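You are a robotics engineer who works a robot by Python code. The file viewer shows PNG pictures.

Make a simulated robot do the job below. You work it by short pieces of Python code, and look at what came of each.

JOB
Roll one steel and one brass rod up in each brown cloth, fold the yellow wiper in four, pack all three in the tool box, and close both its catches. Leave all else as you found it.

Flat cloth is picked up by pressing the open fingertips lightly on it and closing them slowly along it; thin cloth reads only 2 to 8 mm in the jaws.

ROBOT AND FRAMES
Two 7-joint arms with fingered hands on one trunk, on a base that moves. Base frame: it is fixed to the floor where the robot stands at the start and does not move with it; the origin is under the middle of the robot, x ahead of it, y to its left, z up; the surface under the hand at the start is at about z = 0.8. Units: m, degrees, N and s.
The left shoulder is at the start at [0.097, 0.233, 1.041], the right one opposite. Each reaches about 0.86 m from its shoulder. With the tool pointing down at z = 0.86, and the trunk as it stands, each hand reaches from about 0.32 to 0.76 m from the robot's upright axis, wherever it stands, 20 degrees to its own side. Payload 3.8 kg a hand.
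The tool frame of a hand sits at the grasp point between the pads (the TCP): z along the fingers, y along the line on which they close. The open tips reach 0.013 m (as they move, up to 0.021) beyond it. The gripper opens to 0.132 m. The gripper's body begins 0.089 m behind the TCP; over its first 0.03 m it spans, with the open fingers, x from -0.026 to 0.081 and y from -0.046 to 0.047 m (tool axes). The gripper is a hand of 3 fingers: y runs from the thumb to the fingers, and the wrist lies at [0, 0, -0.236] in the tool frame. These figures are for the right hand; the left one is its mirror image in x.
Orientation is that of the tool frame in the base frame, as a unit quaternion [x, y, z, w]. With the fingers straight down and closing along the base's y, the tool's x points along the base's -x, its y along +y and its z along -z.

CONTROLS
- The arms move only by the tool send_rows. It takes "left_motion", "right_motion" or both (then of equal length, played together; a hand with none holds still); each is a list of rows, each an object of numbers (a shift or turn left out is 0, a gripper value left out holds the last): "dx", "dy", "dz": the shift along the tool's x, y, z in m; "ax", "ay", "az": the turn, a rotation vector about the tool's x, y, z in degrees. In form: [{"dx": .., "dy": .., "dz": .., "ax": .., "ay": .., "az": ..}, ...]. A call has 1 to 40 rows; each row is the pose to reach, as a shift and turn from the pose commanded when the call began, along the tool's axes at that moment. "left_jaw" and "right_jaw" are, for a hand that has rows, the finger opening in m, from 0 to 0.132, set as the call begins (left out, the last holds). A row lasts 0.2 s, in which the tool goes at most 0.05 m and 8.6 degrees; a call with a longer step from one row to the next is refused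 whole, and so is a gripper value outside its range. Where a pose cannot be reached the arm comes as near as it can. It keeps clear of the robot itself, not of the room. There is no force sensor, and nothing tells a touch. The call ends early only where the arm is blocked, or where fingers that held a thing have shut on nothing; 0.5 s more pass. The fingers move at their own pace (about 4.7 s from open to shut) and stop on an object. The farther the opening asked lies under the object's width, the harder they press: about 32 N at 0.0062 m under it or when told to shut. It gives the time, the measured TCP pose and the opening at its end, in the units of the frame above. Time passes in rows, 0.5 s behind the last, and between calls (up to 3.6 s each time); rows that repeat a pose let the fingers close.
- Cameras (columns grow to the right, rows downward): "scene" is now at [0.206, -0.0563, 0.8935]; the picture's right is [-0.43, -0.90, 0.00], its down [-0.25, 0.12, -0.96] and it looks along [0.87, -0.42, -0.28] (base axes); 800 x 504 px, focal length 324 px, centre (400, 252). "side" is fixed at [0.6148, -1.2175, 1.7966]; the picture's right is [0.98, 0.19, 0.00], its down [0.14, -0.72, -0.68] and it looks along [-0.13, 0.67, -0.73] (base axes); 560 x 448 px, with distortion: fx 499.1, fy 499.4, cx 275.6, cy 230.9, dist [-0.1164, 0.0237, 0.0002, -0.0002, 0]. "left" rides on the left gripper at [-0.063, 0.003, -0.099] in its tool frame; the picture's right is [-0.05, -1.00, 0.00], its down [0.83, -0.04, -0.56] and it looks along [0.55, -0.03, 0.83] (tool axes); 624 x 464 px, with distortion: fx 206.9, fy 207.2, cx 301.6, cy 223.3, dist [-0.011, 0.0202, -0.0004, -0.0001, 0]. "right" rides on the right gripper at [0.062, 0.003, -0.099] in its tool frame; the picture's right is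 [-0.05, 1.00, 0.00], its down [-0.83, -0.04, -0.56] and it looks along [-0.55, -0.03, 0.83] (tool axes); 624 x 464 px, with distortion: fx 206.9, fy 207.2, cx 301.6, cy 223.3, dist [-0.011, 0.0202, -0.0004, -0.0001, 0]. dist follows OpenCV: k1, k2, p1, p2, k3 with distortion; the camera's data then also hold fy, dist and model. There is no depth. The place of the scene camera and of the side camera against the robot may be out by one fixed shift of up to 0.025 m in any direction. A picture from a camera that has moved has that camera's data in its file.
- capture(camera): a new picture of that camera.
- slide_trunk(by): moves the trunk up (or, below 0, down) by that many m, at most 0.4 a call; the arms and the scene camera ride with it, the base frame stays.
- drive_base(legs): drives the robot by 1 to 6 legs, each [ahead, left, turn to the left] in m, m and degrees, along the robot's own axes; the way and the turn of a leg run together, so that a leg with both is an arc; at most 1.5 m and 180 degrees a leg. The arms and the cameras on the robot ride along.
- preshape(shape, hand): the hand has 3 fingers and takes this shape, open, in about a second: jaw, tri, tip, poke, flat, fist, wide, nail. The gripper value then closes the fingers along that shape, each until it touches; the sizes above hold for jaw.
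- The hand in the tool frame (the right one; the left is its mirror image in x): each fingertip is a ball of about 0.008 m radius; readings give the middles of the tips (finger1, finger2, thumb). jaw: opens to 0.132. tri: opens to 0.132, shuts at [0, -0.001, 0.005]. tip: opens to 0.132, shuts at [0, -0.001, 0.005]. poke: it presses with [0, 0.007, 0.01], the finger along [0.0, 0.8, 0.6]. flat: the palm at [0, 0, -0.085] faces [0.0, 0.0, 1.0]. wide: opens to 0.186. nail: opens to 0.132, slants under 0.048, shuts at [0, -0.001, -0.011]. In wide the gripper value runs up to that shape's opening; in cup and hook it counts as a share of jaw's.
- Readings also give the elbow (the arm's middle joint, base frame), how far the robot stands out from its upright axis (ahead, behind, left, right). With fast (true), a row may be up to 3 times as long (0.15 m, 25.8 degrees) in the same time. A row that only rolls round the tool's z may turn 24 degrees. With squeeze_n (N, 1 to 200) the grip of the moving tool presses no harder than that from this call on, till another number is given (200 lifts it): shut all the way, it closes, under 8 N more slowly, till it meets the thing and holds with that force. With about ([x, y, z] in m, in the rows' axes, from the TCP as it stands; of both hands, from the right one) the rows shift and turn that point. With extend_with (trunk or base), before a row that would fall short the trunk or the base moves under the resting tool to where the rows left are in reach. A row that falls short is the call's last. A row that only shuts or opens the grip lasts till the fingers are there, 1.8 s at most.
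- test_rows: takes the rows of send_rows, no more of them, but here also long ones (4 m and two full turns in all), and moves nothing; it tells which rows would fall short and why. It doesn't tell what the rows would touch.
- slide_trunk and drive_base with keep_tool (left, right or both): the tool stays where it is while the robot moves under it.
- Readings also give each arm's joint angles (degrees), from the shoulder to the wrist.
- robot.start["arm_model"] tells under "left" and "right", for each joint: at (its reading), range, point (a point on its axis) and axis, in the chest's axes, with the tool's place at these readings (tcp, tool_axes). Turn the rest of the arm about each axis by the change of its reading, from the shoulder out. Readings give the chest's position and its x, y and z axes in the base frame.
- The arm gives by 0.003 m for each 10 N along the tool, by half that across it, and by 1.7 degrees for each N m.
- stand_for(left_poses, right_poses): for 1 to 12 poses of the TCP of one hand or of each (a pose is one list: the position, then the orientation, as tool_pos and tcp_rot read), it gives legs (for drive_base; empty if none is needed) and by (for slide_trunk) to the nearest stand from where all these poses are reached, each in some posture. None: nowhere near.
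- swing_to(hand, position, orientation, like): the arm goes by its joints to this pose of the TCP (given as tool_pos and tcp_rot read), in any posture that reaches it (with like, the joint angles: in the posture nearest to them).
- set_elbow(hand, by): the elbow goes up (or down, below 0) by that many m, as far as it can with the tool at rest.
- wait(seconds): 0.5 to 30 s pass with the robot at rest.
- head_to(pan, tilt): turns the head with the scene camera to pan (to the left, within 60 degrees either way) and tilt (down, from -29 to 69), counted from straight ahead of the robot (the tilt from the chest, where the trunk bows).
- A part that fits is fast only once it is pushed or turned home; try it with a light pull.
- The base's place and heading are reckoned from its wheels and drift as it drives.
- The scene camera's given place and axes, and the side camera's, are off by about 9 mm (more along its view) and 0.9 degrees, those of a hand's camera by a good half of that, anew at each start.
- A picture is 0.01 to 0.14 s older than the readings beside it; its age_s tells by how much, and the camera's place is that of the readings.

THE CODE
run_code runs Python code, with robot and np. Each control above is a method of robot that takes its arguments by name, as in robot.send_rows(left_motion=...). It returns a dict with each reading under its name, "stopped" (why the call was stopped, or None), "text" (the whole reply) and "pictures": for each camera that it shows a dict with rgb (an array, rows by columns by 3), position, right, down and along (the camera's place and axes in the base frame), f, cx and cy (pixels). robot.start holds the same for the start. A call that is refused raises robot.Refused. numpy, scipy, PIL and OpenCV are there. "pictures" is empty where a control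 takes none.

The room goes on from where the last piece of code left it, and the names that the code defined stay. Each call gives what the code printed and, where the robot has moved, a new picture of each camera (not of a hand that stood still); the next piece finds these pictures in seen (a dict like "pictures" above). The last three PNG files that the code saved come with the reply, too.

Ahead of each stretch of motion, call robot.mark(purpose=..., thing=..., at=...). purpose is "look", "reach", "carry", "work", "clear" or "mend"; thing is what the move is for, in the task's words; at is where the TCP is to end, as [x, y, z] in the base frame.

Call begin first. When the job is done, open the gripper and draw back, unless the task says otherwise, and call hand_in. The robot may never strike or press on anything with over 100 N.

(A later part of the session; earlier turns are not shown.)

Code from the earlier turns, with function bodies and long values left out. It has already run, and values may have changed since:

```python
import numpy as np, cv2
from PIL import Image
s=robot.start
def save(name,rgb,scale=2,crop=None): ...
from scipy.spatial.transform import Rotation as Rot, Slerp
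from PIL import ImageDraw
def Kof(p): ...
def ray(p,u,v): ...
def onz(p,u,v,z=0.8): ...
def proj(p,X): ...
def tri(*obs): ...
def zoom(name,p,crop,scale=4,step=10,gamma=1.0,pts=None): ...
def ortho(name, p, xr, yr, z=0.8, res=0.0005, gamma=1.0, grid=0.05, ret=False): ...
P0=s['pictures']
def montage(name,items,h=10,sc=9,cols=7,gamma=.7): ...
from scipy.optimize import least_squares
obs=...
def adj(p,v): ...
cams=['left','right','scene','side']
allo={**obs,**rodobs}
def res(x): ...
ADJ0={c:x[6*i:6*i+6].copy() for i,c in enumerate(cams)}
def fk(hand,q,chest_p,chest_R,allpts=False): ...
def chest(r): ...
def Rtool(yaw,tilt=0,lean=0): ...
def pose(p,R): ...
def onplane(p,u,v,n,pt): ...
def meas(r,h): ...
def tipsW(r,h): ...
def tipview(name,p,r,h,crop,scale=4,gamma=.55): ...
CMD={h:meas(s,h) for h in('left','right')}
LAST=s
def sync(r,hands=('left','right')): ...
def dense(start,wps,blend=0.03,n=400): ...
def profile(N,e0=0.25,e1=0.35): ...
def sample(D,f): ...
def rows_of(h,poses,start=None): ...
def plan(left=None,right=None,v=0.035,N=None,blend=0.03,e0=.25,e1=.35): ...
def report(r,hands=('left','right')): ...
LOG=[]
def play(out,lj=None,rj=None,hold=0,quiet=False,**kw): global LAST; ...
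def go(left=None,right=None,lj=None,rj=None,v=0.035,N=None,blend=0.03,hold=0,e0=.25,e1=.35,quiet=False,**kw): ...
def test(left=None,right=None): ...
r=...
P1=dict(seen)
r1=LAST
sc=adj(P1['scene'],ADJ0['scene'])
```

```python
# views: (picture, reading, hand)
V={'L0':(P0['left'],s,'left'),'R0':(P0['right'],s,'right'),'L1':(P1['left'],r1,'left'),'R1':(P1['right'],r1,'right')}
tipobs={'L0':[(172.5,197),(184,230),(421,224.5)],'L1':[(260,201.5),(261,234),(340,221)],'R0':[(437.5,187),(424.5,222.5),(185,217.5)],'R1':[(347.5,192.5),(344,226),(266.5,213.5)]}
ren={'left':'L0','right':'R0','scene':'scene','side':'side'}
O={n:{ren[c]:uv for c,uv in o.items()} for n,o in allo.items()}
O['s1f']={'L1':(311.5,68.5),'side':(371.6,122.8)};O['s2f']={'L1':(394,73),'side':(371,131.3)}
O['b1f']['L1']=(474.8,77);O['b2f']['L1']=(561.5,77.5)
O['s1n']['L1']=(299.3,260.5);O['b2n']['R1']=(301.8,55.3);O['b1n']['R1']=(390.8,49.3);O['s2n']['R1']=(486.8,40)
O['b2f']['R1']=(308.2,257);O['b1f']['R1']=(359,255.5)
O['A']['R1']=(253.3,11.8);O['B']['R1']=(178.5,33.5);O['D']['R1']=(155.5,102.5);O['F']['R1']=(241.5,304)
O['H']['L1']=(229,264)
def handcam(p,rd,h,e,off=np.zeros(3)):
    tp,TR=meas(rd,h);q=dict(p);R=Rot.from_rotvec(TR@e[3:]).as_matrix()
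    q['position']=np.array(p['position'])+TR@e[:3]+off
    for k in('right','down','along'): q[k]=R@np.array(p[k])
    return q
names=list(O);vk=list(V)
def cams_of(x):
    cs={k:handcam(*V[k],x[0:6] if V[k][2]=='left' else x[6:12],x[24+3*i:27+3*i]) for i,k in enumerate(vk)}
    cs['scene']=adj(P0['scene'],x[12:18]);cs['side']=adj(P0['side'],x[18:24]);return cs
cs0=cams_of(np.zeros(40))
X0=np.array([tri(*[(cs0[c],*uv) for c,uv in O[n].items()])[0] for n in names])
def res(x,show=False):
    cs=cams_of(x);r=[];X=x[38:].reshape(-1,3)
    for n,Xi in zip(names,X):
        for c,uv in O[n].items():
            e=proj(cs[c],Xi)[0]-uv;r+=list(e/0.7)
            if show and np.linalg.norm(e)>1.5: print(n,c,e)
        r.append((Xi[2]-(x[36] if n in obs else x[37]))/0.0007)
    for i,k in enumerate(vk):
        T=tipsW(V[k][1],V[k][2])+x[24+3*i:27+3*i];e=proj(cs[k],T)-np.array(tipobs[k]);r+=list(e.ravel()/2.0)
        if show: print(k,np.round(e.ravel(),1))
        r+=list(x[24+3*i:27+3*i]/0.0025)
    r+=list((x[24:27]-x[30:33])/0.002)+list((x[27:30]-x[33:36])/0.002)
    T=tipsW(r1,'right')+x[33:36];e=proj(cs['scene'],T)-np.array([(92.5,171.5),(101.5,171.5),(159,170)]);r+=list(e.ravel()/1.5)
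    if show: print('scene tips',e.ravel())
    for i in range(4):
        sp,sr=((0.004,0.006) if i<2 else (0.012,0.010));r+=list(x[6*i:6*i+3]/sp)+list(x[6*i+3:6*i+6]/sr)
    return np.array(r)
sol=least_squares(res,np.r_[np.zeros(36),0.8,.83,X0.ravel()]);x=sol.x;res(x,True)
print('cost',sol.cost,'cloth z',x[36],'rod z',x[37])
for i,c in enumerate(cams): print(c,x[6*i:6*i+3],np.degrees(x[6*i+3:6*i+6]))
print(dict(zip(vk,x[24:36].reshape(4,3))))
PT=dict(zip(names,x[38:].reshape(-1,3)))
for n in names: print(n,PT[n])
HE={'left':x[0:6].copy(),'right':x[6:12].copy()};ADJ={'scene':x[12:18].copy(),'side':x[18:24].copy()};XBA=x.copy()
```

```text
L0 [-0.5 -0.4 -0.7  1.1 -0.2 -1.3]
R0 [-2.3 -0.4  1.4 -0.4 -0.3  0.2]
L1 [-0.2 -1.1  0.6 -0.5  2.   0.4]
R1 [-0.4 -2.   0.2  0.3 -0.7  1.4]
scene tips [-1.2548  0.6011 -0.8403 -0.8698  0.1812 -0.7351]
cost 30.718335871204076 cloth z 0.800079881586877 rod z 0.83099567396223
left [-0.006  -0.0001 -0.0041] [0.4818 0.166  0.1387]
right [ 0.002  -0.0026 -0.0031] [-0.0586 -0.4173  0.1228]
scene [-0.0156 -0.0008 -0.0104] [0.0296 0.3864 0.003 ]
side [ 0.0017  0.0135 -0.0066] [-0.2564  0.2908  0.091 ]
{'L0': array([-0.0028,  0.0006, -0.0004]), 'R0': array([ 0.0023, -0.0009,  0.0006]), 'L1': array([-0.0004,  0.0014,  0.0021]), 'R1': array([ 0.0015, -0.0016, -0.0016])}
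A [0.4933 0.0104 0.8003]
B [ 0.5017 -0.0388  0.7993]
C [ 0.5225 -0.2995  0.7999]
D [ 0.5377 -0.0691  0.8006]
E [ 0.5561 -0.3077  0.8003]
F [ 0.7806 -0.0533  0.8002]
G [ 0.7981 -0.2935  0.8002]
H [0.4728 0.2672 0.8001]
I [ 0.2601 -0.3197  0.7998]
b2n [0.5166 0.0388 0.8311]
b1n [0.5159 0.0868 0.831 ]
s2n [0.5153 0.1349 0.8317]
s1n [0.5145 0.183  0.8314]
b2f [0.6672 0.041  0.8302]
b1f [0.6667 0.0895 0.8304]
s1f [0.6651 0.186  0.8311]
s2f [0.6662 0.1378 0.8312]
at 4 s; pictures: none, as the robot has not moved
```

```python
def cam(name,p=None,rd=None):
    p=p or seen[name];rd=rd or LAST
    if name in('left','right'): return handcam(p,rd,name,HE[name])
    return adj(p,ADJ[name])
robot.mark(purpose='reach',thing='steel rod and brass rod',at=[0.590,0.184,0.834])
r=go(left=[([.590,.184,.834],Rtool(91))],right=[([.5905,.041,.837],Rtool(91))],lj=0.027,rj=0.027,v=0.012)
r=play({h:[CMD[h]] for h in CMD},lj=0,rj=0,squeeze_n=15)
print(r['left_fingertips'],r['right_fingertips'])
```

```text
left at [0.5901 0.1839 0.8338] err mm [ 0.1 -0.1 -0.2] rot err [-0.1  0.1  0.1] w 0.025 q [118.2, 61.5, -80.2, 85.2, -81.7, 87.4, -39.1]
right at [0.5907 0.0408 0.8377] err mm [ 0.2 -0.2  0.7] rot err [-0.   0.2  0.3] w 0.0276 q [127.2, 27.5, -83.6, 60.2, 100.7, -87.7, -31.4]
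t 5.0 stopped None chest [0.05, -0.0003, 1.0315]
left at [0.5902 0.1838 0.8339] err mm [ 0.2 -0.2 -0.1] rot err [-0.1  0.1  0.1] w 0.0097 q [118.2, 61.5, -80.2, 85.2, -81.7, 87.4, -39.1]
right at [0.5907 0.0408 0.8372] err mm [ 0.2 -0.2  0.2] rot err [-0.   0.2  0.3] w 0.0127 q [127.2, 27.4, -83.6, 60.3, 100.6, -87.7, -31.4]
t 6.3 stopped None chest [0.0501, -0.0003, 1.0315]
[[-0.0114, 0.013, 0.0049], [0.0114, 0.0122, 0.0061], [-0.0008, -0.015, 0.0038]] [[0.0121, 0.015, 0.0056], [-0.0124, 0.0142, 0.005], [0.0002, -0.0133, 0.0031]]
at 6 s; pictures: scene, right, left, side
```

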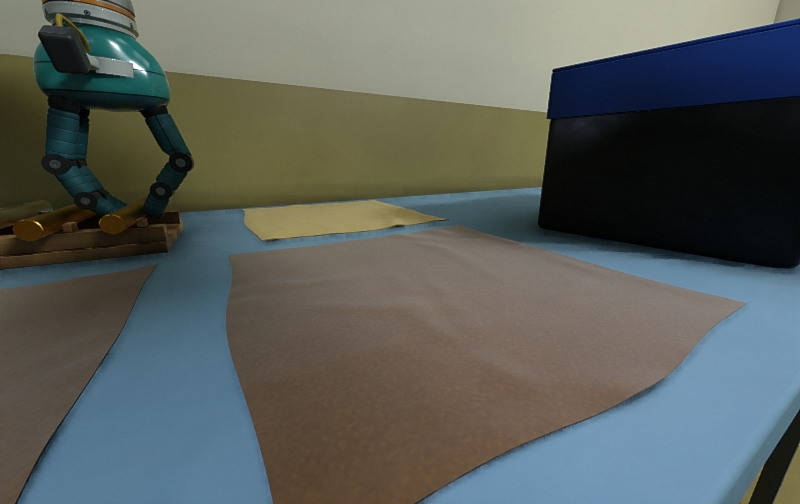

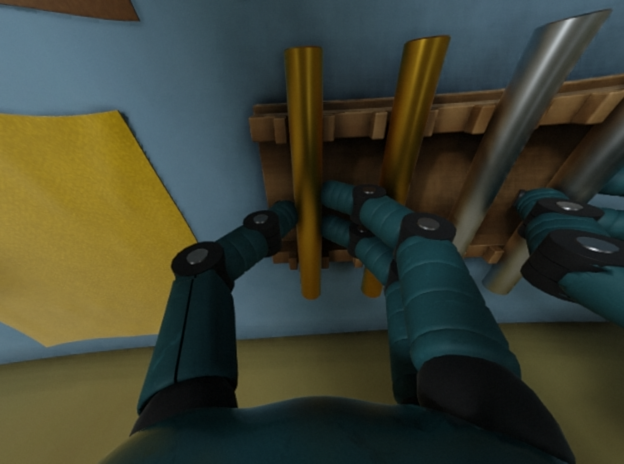

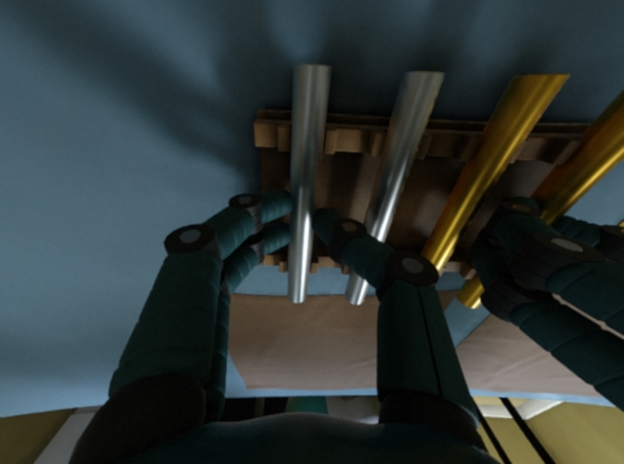

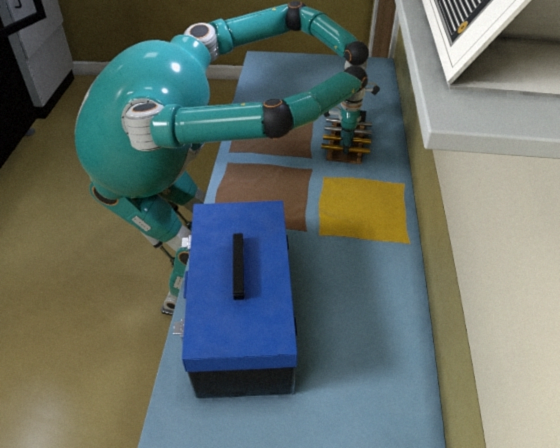

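```python
CS=cams_of(XBA)
LC=np.array([PT['H'],PT['A'],onz(CS['L0'],398,270.3,.8),onz(CS['L0'],256.3,273.3,.8)])
RC=np.array([PT['B'],PT['C'],PT['I'],onz(CS['side'],227.5,163,.8)])
def cframe(C):
    c=C.mean(0);u=(C[0]+C[1]-C[2]-C[3]);w=(C[0]+C[3]-C[1]-C[2])
    a=(np.arctan2(u[1],u[0])+np.arctan2(w[1],w[0])-np.pi/2)/2
    return c,np.degrees(a),np.linalg.norm(u)/2,np.linalg.norm(w)/2
print(LC,cframe(LC));print(RC,cframe(RC))
FL=cframe(LC);FR=cframe(RC)
def cp(F,u,w,z):
    a=np.radians(F[1]);return np.array([F[0][0]+u*np.cos(a)-w*np.sin(a),F[0][1]+u*np.sin(a)+w*np.cos(a),z])
u1=0.127-0.079
pl=cp(FL,u1,0,.835);pr=cp(FR,u1,0,.835);print(pl,pr)
robot.mark(purpose='carry',thing='steel rod and brass rod onto the brown cloths',at=list(pl))
r=go(left=[([.590,.184,.885],Rtool(91)),([.53,.19,.895],Rtool(110)),(pl+[.01,0,.04],Rtool(180+FL[1])),(pl,Rtool(180+FL[1]))],
     right=[([.5905,.041,.888],Rtool(91)),([.545,-.04,.895],Rtool(110)),(pr+[.01,0.01,.04],Rtool(180+FR[1])),(pr,Rtool(180+FR[1]))],v=0.03)
```

```text
[[ 0.4728  0.2672  0.8001]
 [ 0.4933  0.0104  0.8003]
 [ 0.2331 -0.0063  0.8   ]
 [ 0.2143  0.2516  0.8   ]] (array([0.3533, 0.1307, 0.8001]), np.float64(3.963160947025299), np.float64(0.25987506801772886), np.float64(0.2580604228206623))
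[[ 0.5017 -0.0388  0.7993]
 [ 0.5225 -0.2995  0.7999]
 [ 0.2601 -0.3197  0.7998]
 [ 0.2412 -0.0615  0.8   ]] (array([ 0.3813, -0.1799,  0.7998]), np.float64(4.531898851082353), np.float64(0.2623300004383619), np.float64(0.26021811106899684))
[0.4012 0.134  0.835 ] [ 0.4292 -0.1761  0.835 ]
left at [0.4012 0.1344 0.8352] err mm [-0.   0.4  0.2] rot err [-0.1  0.1 -0.2] w 0.0095 q [125.7, 70.3, -85.8, 128.9, -79.6, 79.9, 88.5]
right at [ 0.4291 -0.1765  0.8352] err mm [-0.1 -0.4  0.2] rot err [-0.   0.2 -0.1] w 0.0127 q [114.9, 75.7, -75.1, 125.1, 98.4, -86.0, -109.0]
t 11.7 stopped None chest [0.0501, -0.0, 1.0316]
at 12 s; pictures: scene, right, left, side
```

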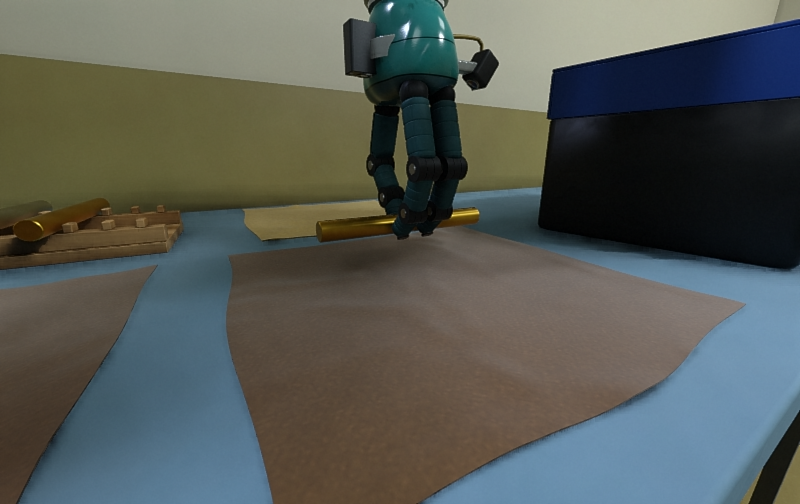

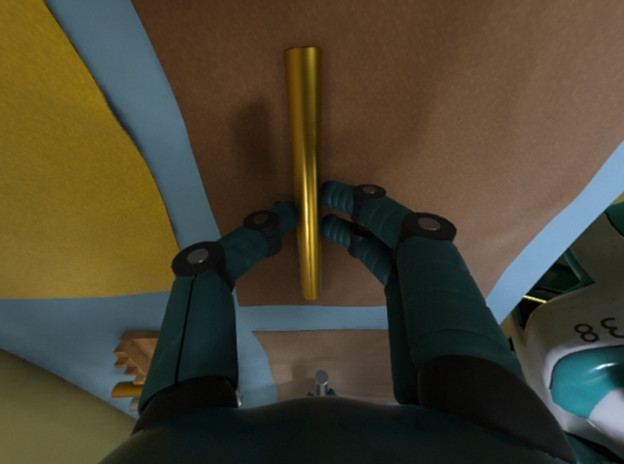

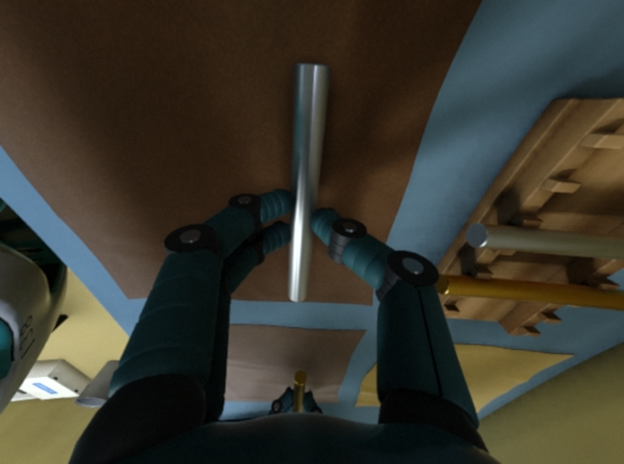

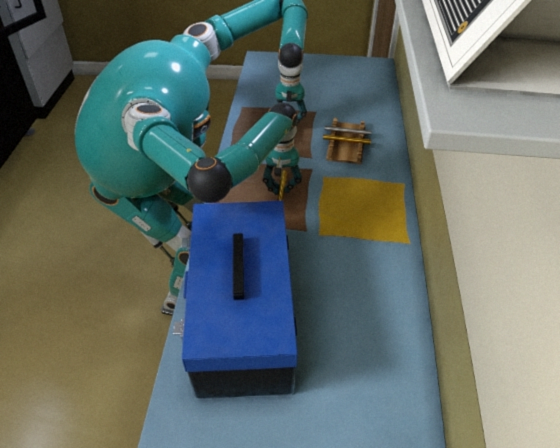

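```python
P2=dict(seen);r2=LAST
sc=cam('scene')
tipview('a.png',sc,r2,'right',(300,130,500,270),7,gamma=.55)
X1=tri((sc,320,231),(cam('right'),310.3,294));X2=tri((sc,476,215.5),(cam('right'),303,50));print(X1,X2)
ortho('b.png',cam('right'),(0.2,0.6),(-0.35,0.05),res=0.0005,gamma=.7)
ortho('c.png',cam('left'),(0.18,0.58),(-0.08,0.32),res=0.0005,gamma=.6)
```

```text
(array([ 0.4232, -0.1037,  0.8322]), [0.0016, 0.0016]) (array([ 0.4329, -0.2525,  0.8295]), [0.001, 0.001])
at 12 s; pictures: a.png, b.png, c.png
```

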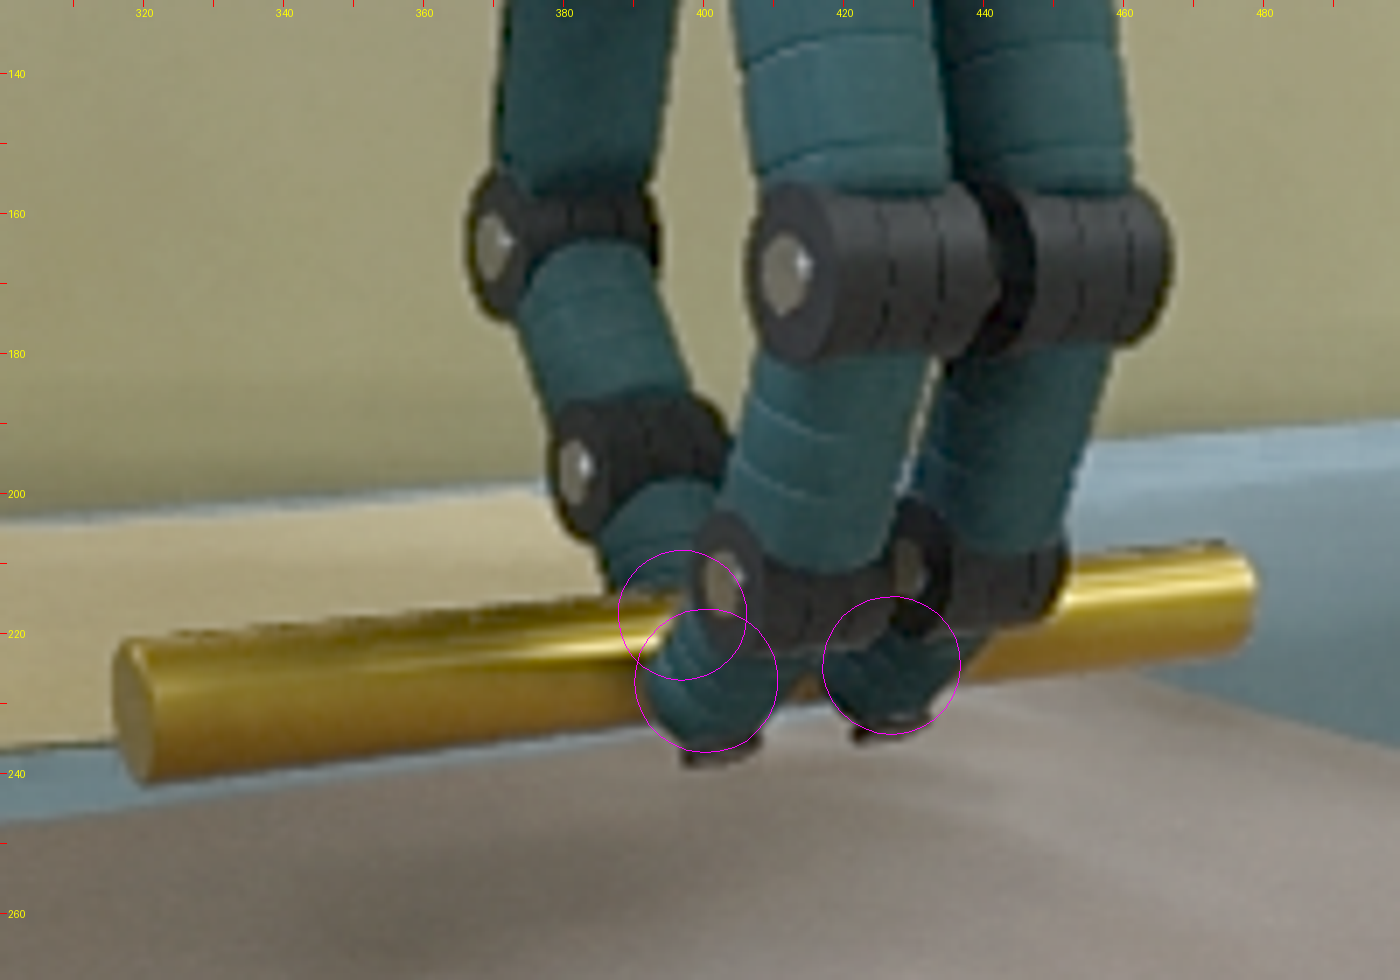

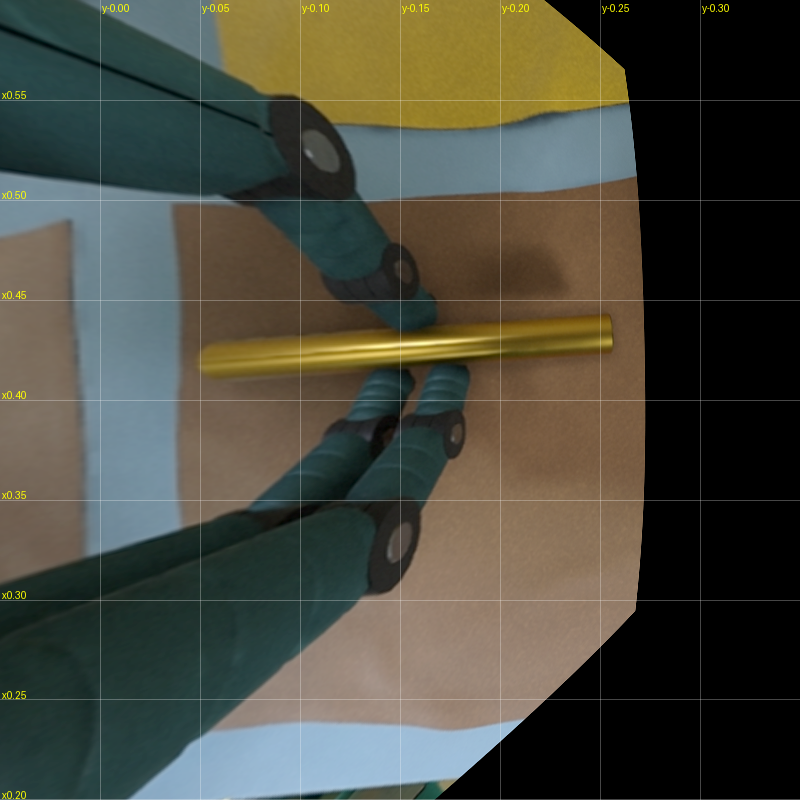

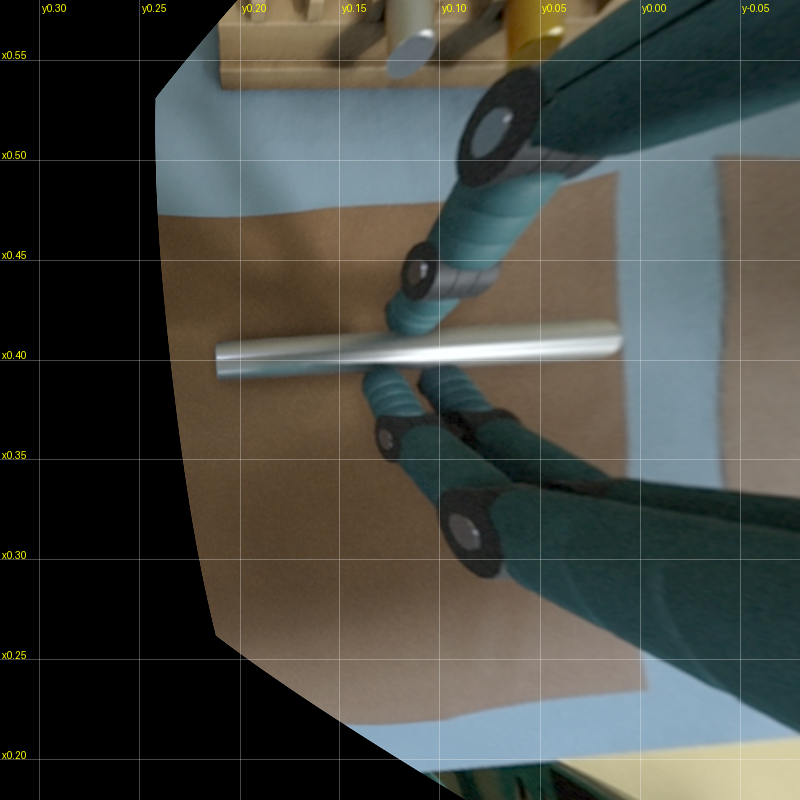

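```python
pl=cp(FL,u1,0,.8125);pr=cp(FR,u1,0,.8125)
robot.mark(purpose='carry',thing='steel rod and brass rod onto the brown cloths',at=list(pl))
r=go(left=[(pl,None)],right=[(pr,None)],v=0.008)
print(r['left_fingertips'],r['right_fingertips'])
c=robot.capture(camera='scene')['pictures']['scene']
tipview('a.png',cam('scene',c),r,'right',(300,170,500,290),7,gamma=.55)
```

```text
left at [0.4012 0.1345 0.8125] err mm [-0.   0.5  0. ] rot err [-0.1  0.1 -0.2] w 0.0095 q [123.0, 69.4, -87.0, 129.1, -83.2, 78.2, 89.3]
right at [ 0.4291 -0.1757  0.8147] err mm [-0.1  0.4  2.2] rot err [-0.   0.2 -0.1] w 0.0123 q [112.5, 75.0, -76.0, 125.3, 95.5, -84.3, -108.5]
t 13.0 stopped None chest [0.0498, -0.0, 1.0316]
[[-0.0124, 0.0131, 0.0058], [0.0114, 0.0122, 0.0061], [-0.0008, -0.015, 0.0038]] [[0.0121, 0.015, 0.0056], [-0.0124, 0.0142, 0.005], [-0.0004, -0.0139, 0.0044]]
at 13 s; pictures: scene, right, left, side, a.png
```

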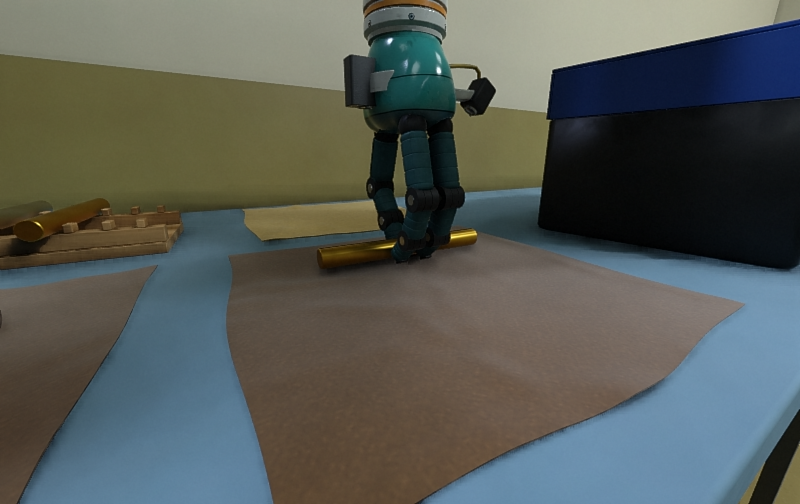

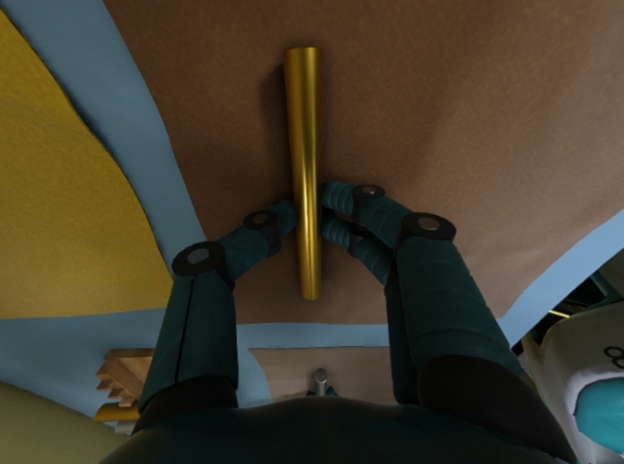

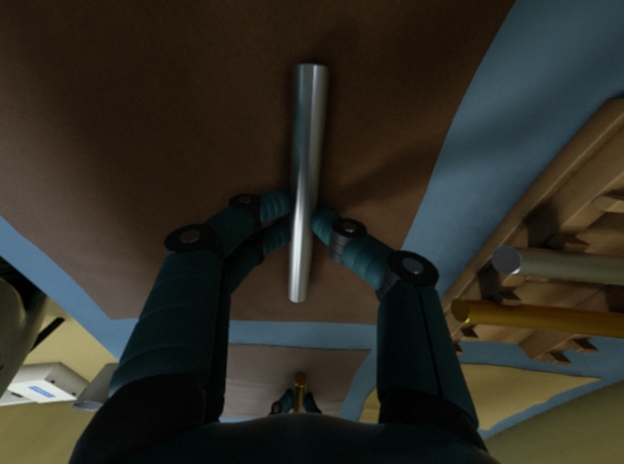

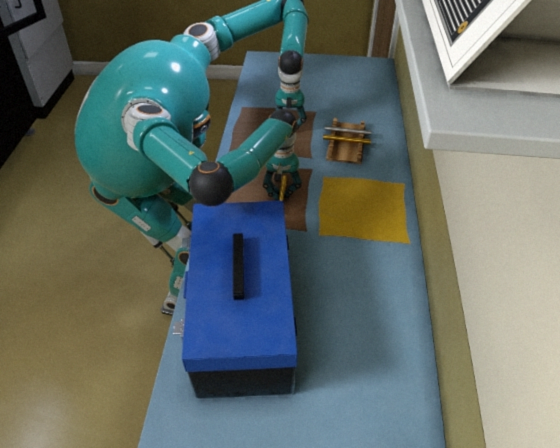

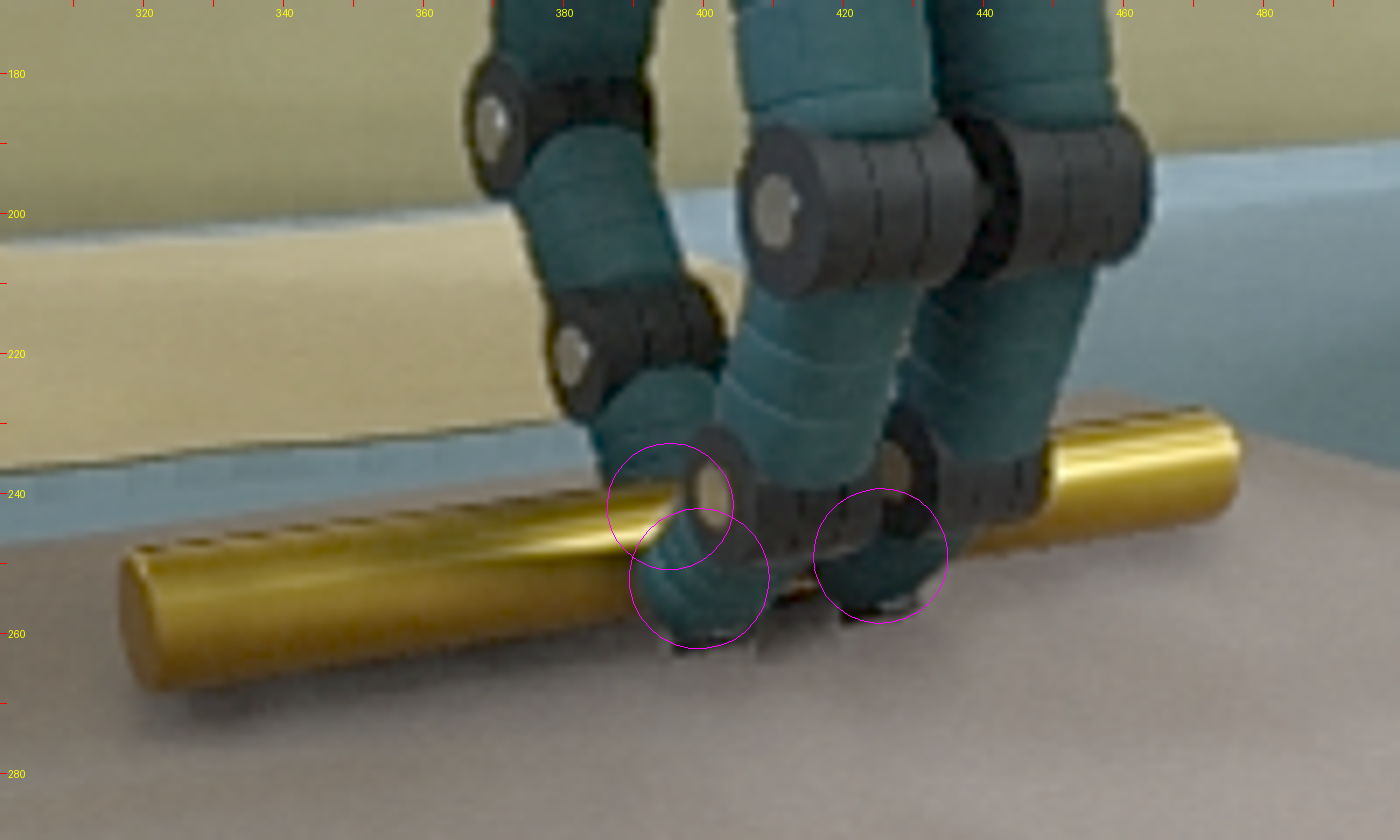

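```python
pl=cp(FL,u1,0,.811);pr=cp(FR,u1,0,.8145)
r=go(left=[(pl,None)],right=[(pr,None)],N=2)
robot.mark(purpose='clear',thing='steel rod and brass rod',at=list(pl))
r=play({h:[CMD[h]] for h in CMD},lj=0.027,rj=0.027)
robot.mark(purpose='reach',thing='second brass rod',at=[0.5915,0.0875,0.868])
r=go(left=[(pl+[0,0,.055],None),([.50,.115,.89],Rtool(140)),([.5915,.0875,.89],Rtool(91)),([.5915,.0875,.868],Rtool(91))],
     right=[(pr+[0,0,.055],None),([.47,-.15,.885],Rtool(150))],v=0.035)
```

```text
left at [0.4012 0.1345 0.8123] err mm [-0.   0.5  1.3] rot err [-0.1  0.1 -0.2] w 0.0095 q [123.0, 69.5, -87.0, 129.2, -83.3, 78.1, 89.3]
right at [ 0.4292 -0.1757  0.8148] err mm [0.  0.4 0.3] rot err [-0.   0.2 -0.1] w 0.0122 q [112.5, 74.9, -76.0, 125.3, 95.6, -84.4, -108.5]
t 13.4 stopped None chest [0.05, -0.0, 1.0316]
left at [0.4009 0.1344 0.8118] err mm [-0.3  0.4  0.8] rot err [-0.1  0.1 -0.2] w 0.0279 q [122.9, 69.4, -87.0, 129.2, -83.4, 78.1, 89.4]
right at [ 0.4292 -0.1756  0.8151] err mm [0.  0.5 0.6] rot err [ 0.   0.  -0.1] w 0.0283 q [112.6, 75.0, -76.0, 125.3, 95.6, -84.3, -108.5]
t 14.7 stopped None chest [0.0498, -0.0, 1.0316]
left at [0.592  0.0876 0.8682] err mm [0.5 0.1 0.2] rot err [-0.   0.2  0. ] w 0.0268 q [124.0, 48.4, -78.8, 77.5, -80.4, 91.8, -32.4]
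right at [ 0.4702 -0.1502  0.8855] err mm [ 0.2 -0.2  0.5] rot err [-0.   0.3  0.3] w 0.0271 q [122.3, 69.2, -74.6, 112.9, 103.9, -91.6, -78.6]
t 18.8 stopped None chest [0.0501, -0.0001, 1.0306]
at 19 s; pictures: scene, right, left, side
```

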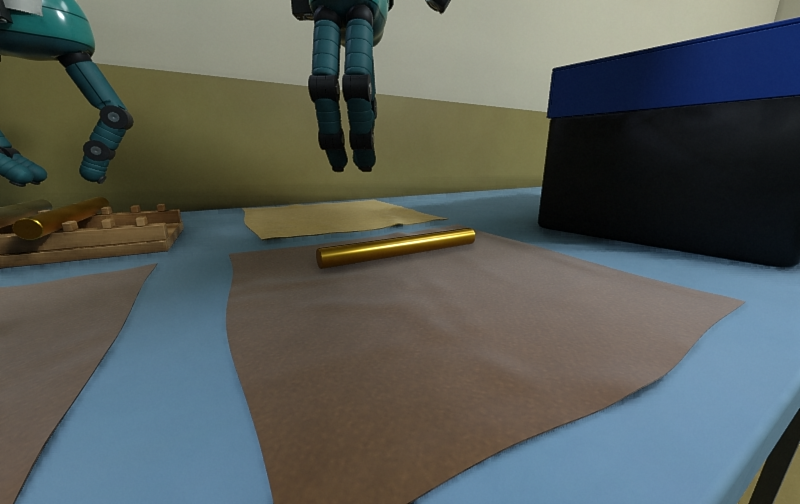

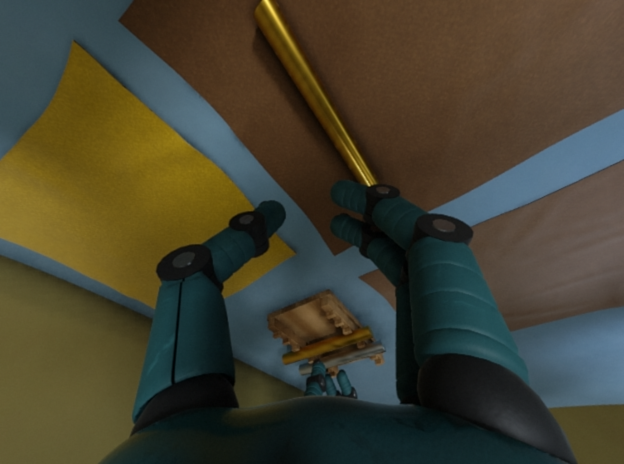

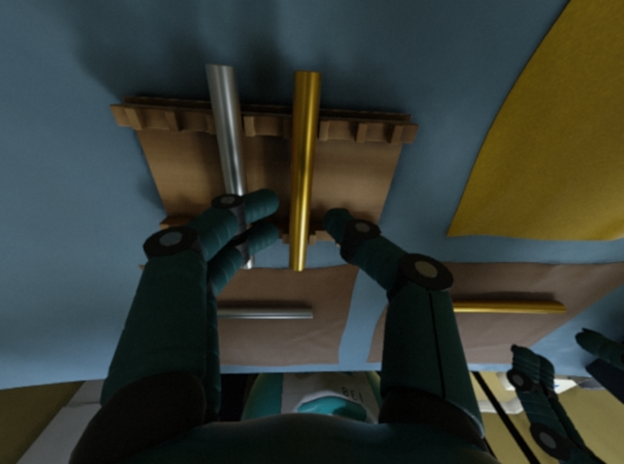

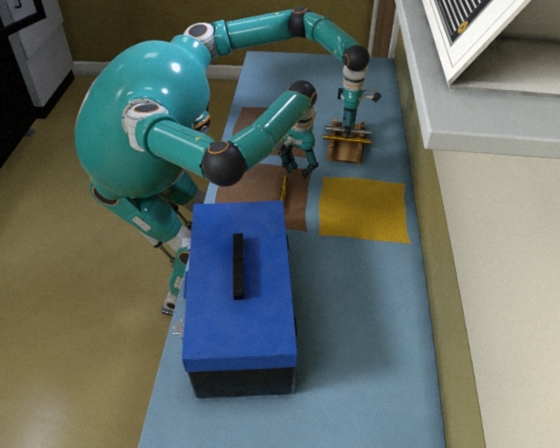

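```python
c=cam('left');a=onz(c,307.3,73,.829);b=onz(c,296.8,267,.829);m=(a+b)/2;print(a,b,m)
print('steel on left cloth',onz(c,313,314,.808),onz(c,230,314,.808))
g=np.array([m[0],m[1],.834]);assert np.linalg.norm(g[:2]-[.5915,.0875])<.005
robot.mark(purpose='reach',thing='second brass rod',at=list(g))
go(left=[(g,Rtool(91))],v=0.012)
r=play({'left':[CMD['left']]},lj=0,squeeze_n=15)
if r['left_width']>0.007:
    u2=u1-0.037
    pl=cp(FL,u2,0,.835)
    robot.mark(purpose='carry',thing='brass rod onto the left brown cloth',at=list(pl))
    go(left=[(g+[0,0,.05],Rtool(91)),([.50,.12,.895],Rtool(120)),(pl+[.01,0,.04],Rtool(180+FL[1])),(pl,Rtool(180+FL[1]))],v=0.032)
```

```text
[0.6658 0.0882 0.829 ] [0.5148 0.0859 0.829 ] [0.5903 0.0871 0.829 ]
steel on left cloth [0.4049 0.0583 0.808 ] [0.3991 0.1697 0.808 ]
left at [0.5901 0.0874 0.8338] err mm [-0.2  0.3 -0.2] rot err [-0.   0.3  0. ] w 0.0268 q [120.9, 48.1, -79.7, 79.1, -82.5, 88.7, -31.5]
t 20.0 stopped None chest [0.0501, -0.0001, 1.0306]
left at [0.5901 0.0866 0.8337] err mm [-0.2 -0.5 -0.3] rot err [-0.1  0.3  0. ] w 0.0118 q [120.9, 48.1, -79.7, 79.1, -82.5, 88.6, -31.5]
t 21.5 stopped None chest [0.0502, -0.0002, 1.0306]
left at [0.3644 0.1315 0.8346] err mm [ 0.1  0.  -0.4] rot err [-0.2 -0.  -0.1] w 0.0118 q [126.6, 70.7, -85.4, 136.1, -79.9, 79.1, 95.6]
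t 25.8 stopped None chest [0.0501, -0.0001, 1.0311]
at 26 s; pictures: scene, left, side
```

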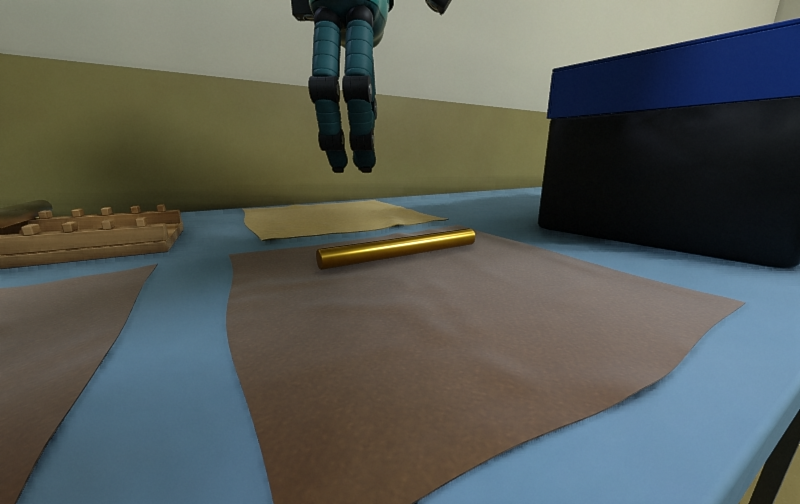

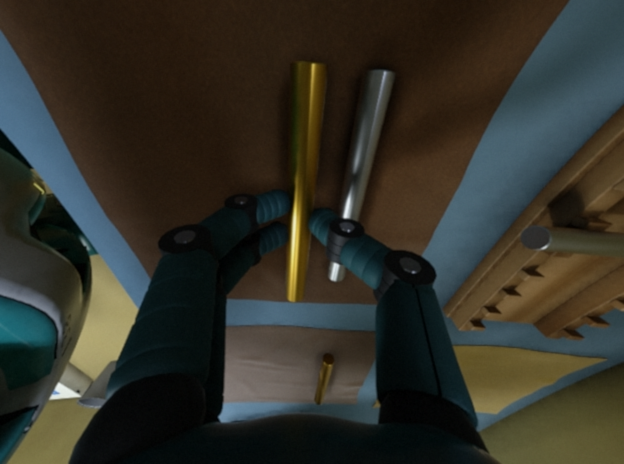

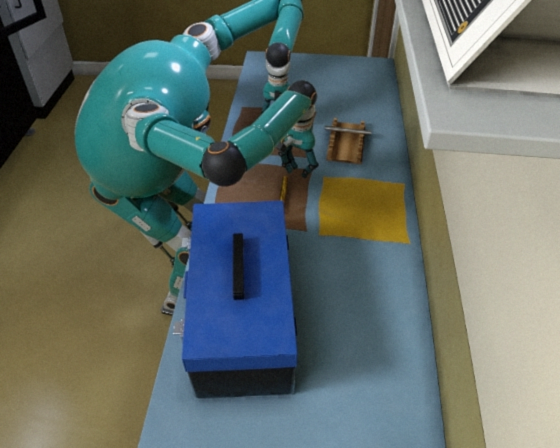

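```python
pl=cp(FL,u2,0,.8122)
robot.mark(purpose='carry',thing='brass rod onto the left brown cloth',at=list(pl))
go(left=[(pl,None)],v=0.009)
robot.mark(purpose='clear',thing='brass rod',at=list(pl+[0,0,.05]))
play({'left':[CMD['left']]},lj=0.021)
print(test(right=[([.55,.05,.90],Rtool(110)),([.5895,.137,.875],Rtool(91)),([.5895,.137,.837],Rtool(91))],left=[(pl+[0,0,.06],None),([.40,.25,.90],None),([.40,.25,.90],None)]))
robot.mark(purpose='reach',thing='second steel rod',at=[.5895,.137,.872])
r=go(left=[(pl+[0,0,.055],None),([.40,.26,.89],None)],right=[([.555,.03,.90],Rtool(105)),([.5895,.137,.895],Rtool(91)),([.5895,.137,.872],Rtool(91))],v=0.035)
```

```text
left at [0.3649 0.1317 0.8123] err mm [0.6 0.2 0.1] rot err [-0.2 -0.  -0.2] w 0.0118 q [123.8, 69.8, -86.8, 136.3, -84.0, 77.7, 96.5]
t 26.8 stopped None chest [0.0501, -0.0001, 1.0311]
left at [0.3648 0.1317 0.8124] err mm [0.5 0.2 0.2] rot err [-0.2 -0.  -0.1] w 0.0226 q [123.8, 69.8, -86.8, 136.4, -84.0, 77.7, 96.6]
t 28.1 stopped None chest [0.05, -0.0001, 1.0311]
Traceback (most recent call last):
  File "code18", line 7, in <module>
    print(test(right=[([.55,.05,.90],Rtool(110)),([.5895,.137,.875],Rtool(91)),([.5895,.137,.837],Rtool(91))],left=[(pl+[0,0,.06],None),([.40,.25,.90],None),([.40,.25,.90],None)]))
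          ~~~~^^^^^^^^^^^^^^^^^^^^^^^^^^^^^^^^^^^^^^^^^^^^^^^^^^^^^^^^^^^^^^^^^^^^^^^^^^^^^^^^^^^^^^^^^^^^^^^^^^^^^^^^^^^^^^^^^^^^^^^^^^^^^^^^^^^^^^^^^^^^^^^^^^^^^^^^^^^^^^^^^^^^^
  File "code8", line 90, in test
    if w: a[h+'_motion']=rows_of(h,[(np.array(p,float),R) for p,R in w])
                         ~~~~~~~^^^^^^^^^^^^^^^^^^^^^^^^^^^^^^^^^^^^^^^^
  File "code8", line 50, in rows_of
    d=R0.T@(p-p0);a=np.degrees(Rot.from_matrix(R0.T@R).as_rotvec())
                                               ~~~~^~
ValueError: matmul: Input operand 1 does not have enough dimensions (has 0, gufunc core with signature (n?,k),(k,m?)->(n?,m?) requires 1)
at 28 s; pictures: scene, left, side
```

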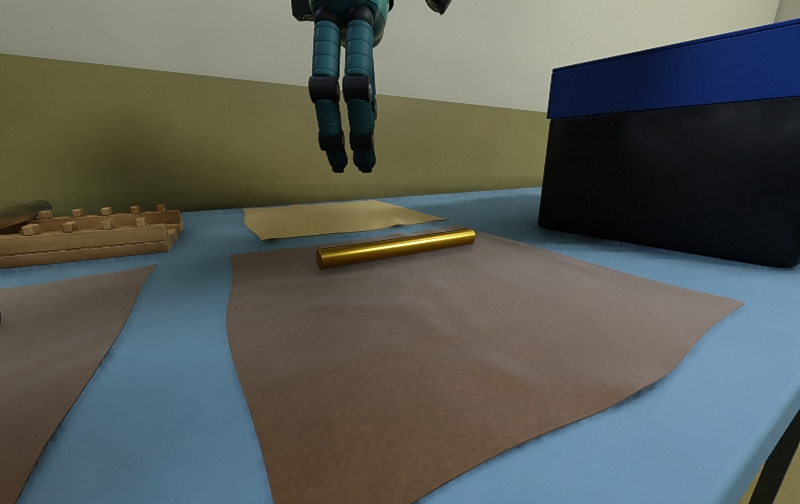

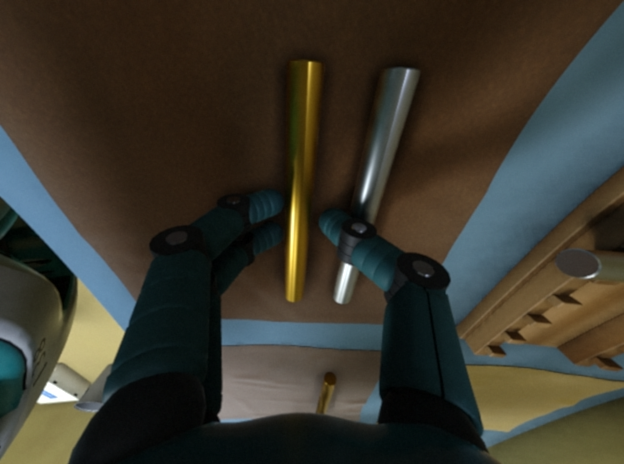

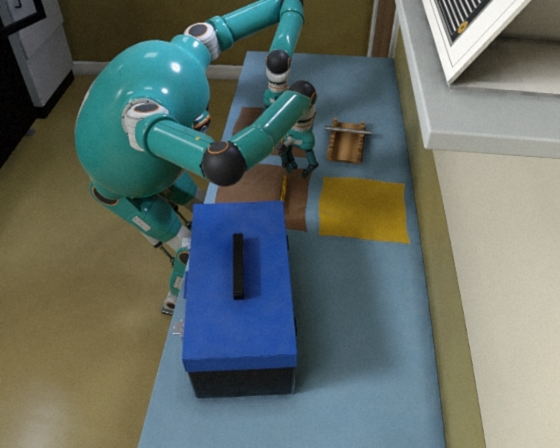

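```python
def test(left=None,right=None):
    a={}
    for h,w in(('left',left),('right',right)):
        if w:
            ps=[];R0=CMD[h][1]
            for p,R in w:
                R0=R if R is not None else R0;ps.append((np.array(p,float),R0))
            a[h+'_motion']=rows_of(h,ps)
    return robot.test_rows(**a)['text']
t=test(right=[([.555,.03,.90],Rtool(105)),([.5895,.137,.895],Rtool(91)),([.5895,.137,.837],Rtool(91))],left=[(pl+[0,0,.06],None),([.42,.245,.885],None),([.42,.245,.885],None)]);print(t)
if t.startswith('every'):
    robot.mark(purpose='reach',thing='second steel rod',at=[.5895,.137,.872])
    r=go(left=[(pl+[0,0,.055],None),([.42,.245,.885],None)],right=[([.555,.03,.90],Rtool(105)),([.5895,.137,.895],Rtool(91)),([.5895,.137,.872],Rtool(91))],v=0.035)
```

```text
every row is in reach
left fingertips at the last pose, as now bent (base frame): [[0.401, 0.256, 0.88], [0.403, 0.232, 0.88], [0.44, 0.246, 0.881]]
right fingertips at the last pose, as now bent (base frame): [[0.577, 0.158, 0.833], [0.601, 0.159, 0.833], [0.59, 0.115, 0.834]]
left at [0.4203 0.2452 0.8854] err mm [0.3 0.2 0.4] rot err [ 0.1 -0.1 -0.1] w 0.0204 q [125.8, 90.3, -81.9, 126.3, -73.2, 87.1, 67.2]
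right at [0.5896 0.1369 0.8726] err mm [ 0.1 -0.1  0.6] rot err [ 0.  -0.2  0.1] w 0.027 q [134.0, 3.0, -81.3, 23.0, 101.0, -93.9, -42.4]
t 31.7 stopped None chest [0.05, -0.0002, 1.0314]
at 32 s; pictures: scene, right, left, side
```

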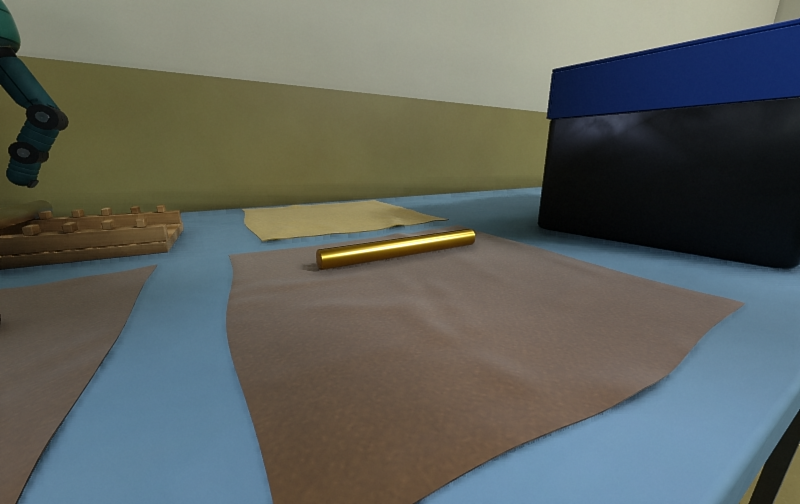

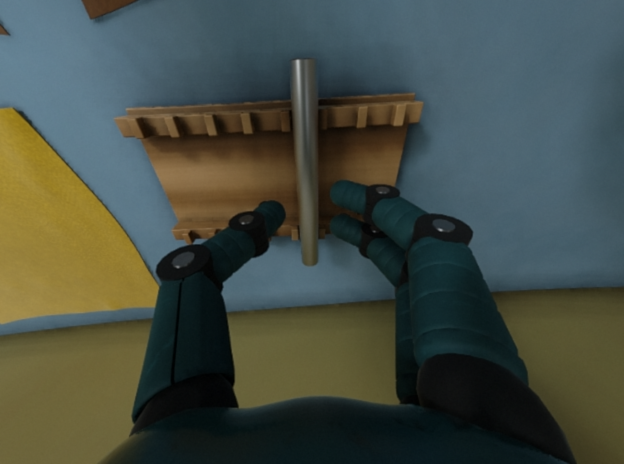

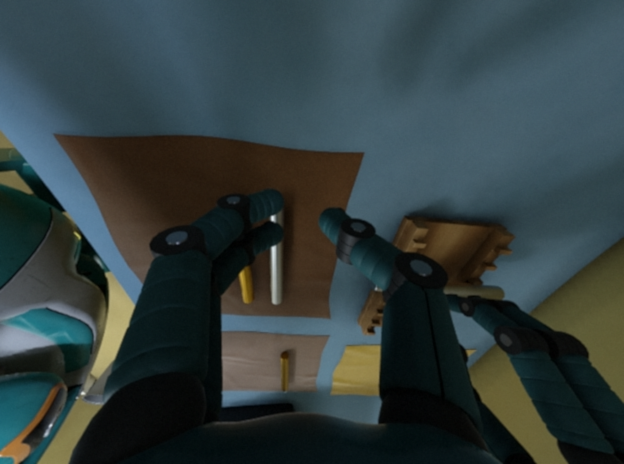

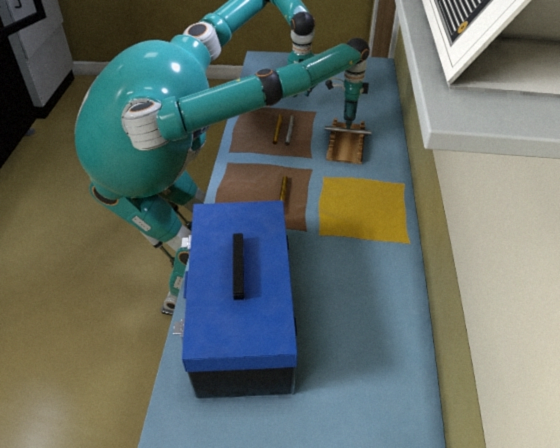

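```python
c=cam('right');a=onz(c,303,62,.8325);b=onz(c,310.3,261,.8325);m=(a+b)/2;print(a,b,m)
g=np.array([m[0],m[1],.837]);assert np.linalg.norm(g[:2]-[.5895,.137])<.005
robot.mark(purpose='reach',thing='second steel rod',at=list(g))
go(right=[(g,Rtool(91))],v=0.012)
r=play({'right':[CMD['right']]},rj=0,squeeze_n=15)
if r['right_width']>0.007:
    pr=cp(FR,u2,0,.8152)
    robot.mark(purpose='carry',thing='steel rod onto the right brown cloth',at=list(pr))
    go(right=[(g+[0,0,.05],Rtool(91)),([.53,-.02,.895],Rtool(120)),(pr+[.008,0.01,.06],Rtool(180+FR[1])),(pr+[0,0,.02],Rtool(180+FR[1]))],v=0.035)
```

```text
[0.5158 0.1373 0.8325] [0.666  0.1397 0.8325] [0.5909 0.1385 0.8325]
right at [0.591  0.1381 0.8377] err mm [ 0.1 -0.4  0.7] rot err [ 0.  -0.2  0.1] w 0.027 q [130.6, 2.8, -81.4, 24.7, 99.1, -90.9, -41.5]
t 32.7 stopped None chest [0.05, -0.0001, 1.0314]
right at [0.591  0.1381 0.8377] err mm [ 0.1 -0.4  0.7] rot err [ 0.  -0.2  0.1] w 0.0124 q [130.6, 2.7, -81.4, 24.7, 99.1, -90.9, -41.5]
t 34.2 stopped None chest [0.05, -0.0001, 1.0314]
right at [ 0.3925 -0.179   0.8351] err mm [ 0.2 -0.  -0.1] rot err [ 0.  -0.2 -0.2] w 0.0109 q [116.2, 78.9, -75.2, 133.1, 99.3, -85.0, -103.8]
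t 39.3 stopped None chest [0.0506, 0.0001, 1.0288]
at 39 s; pictures: scene, right, side
```

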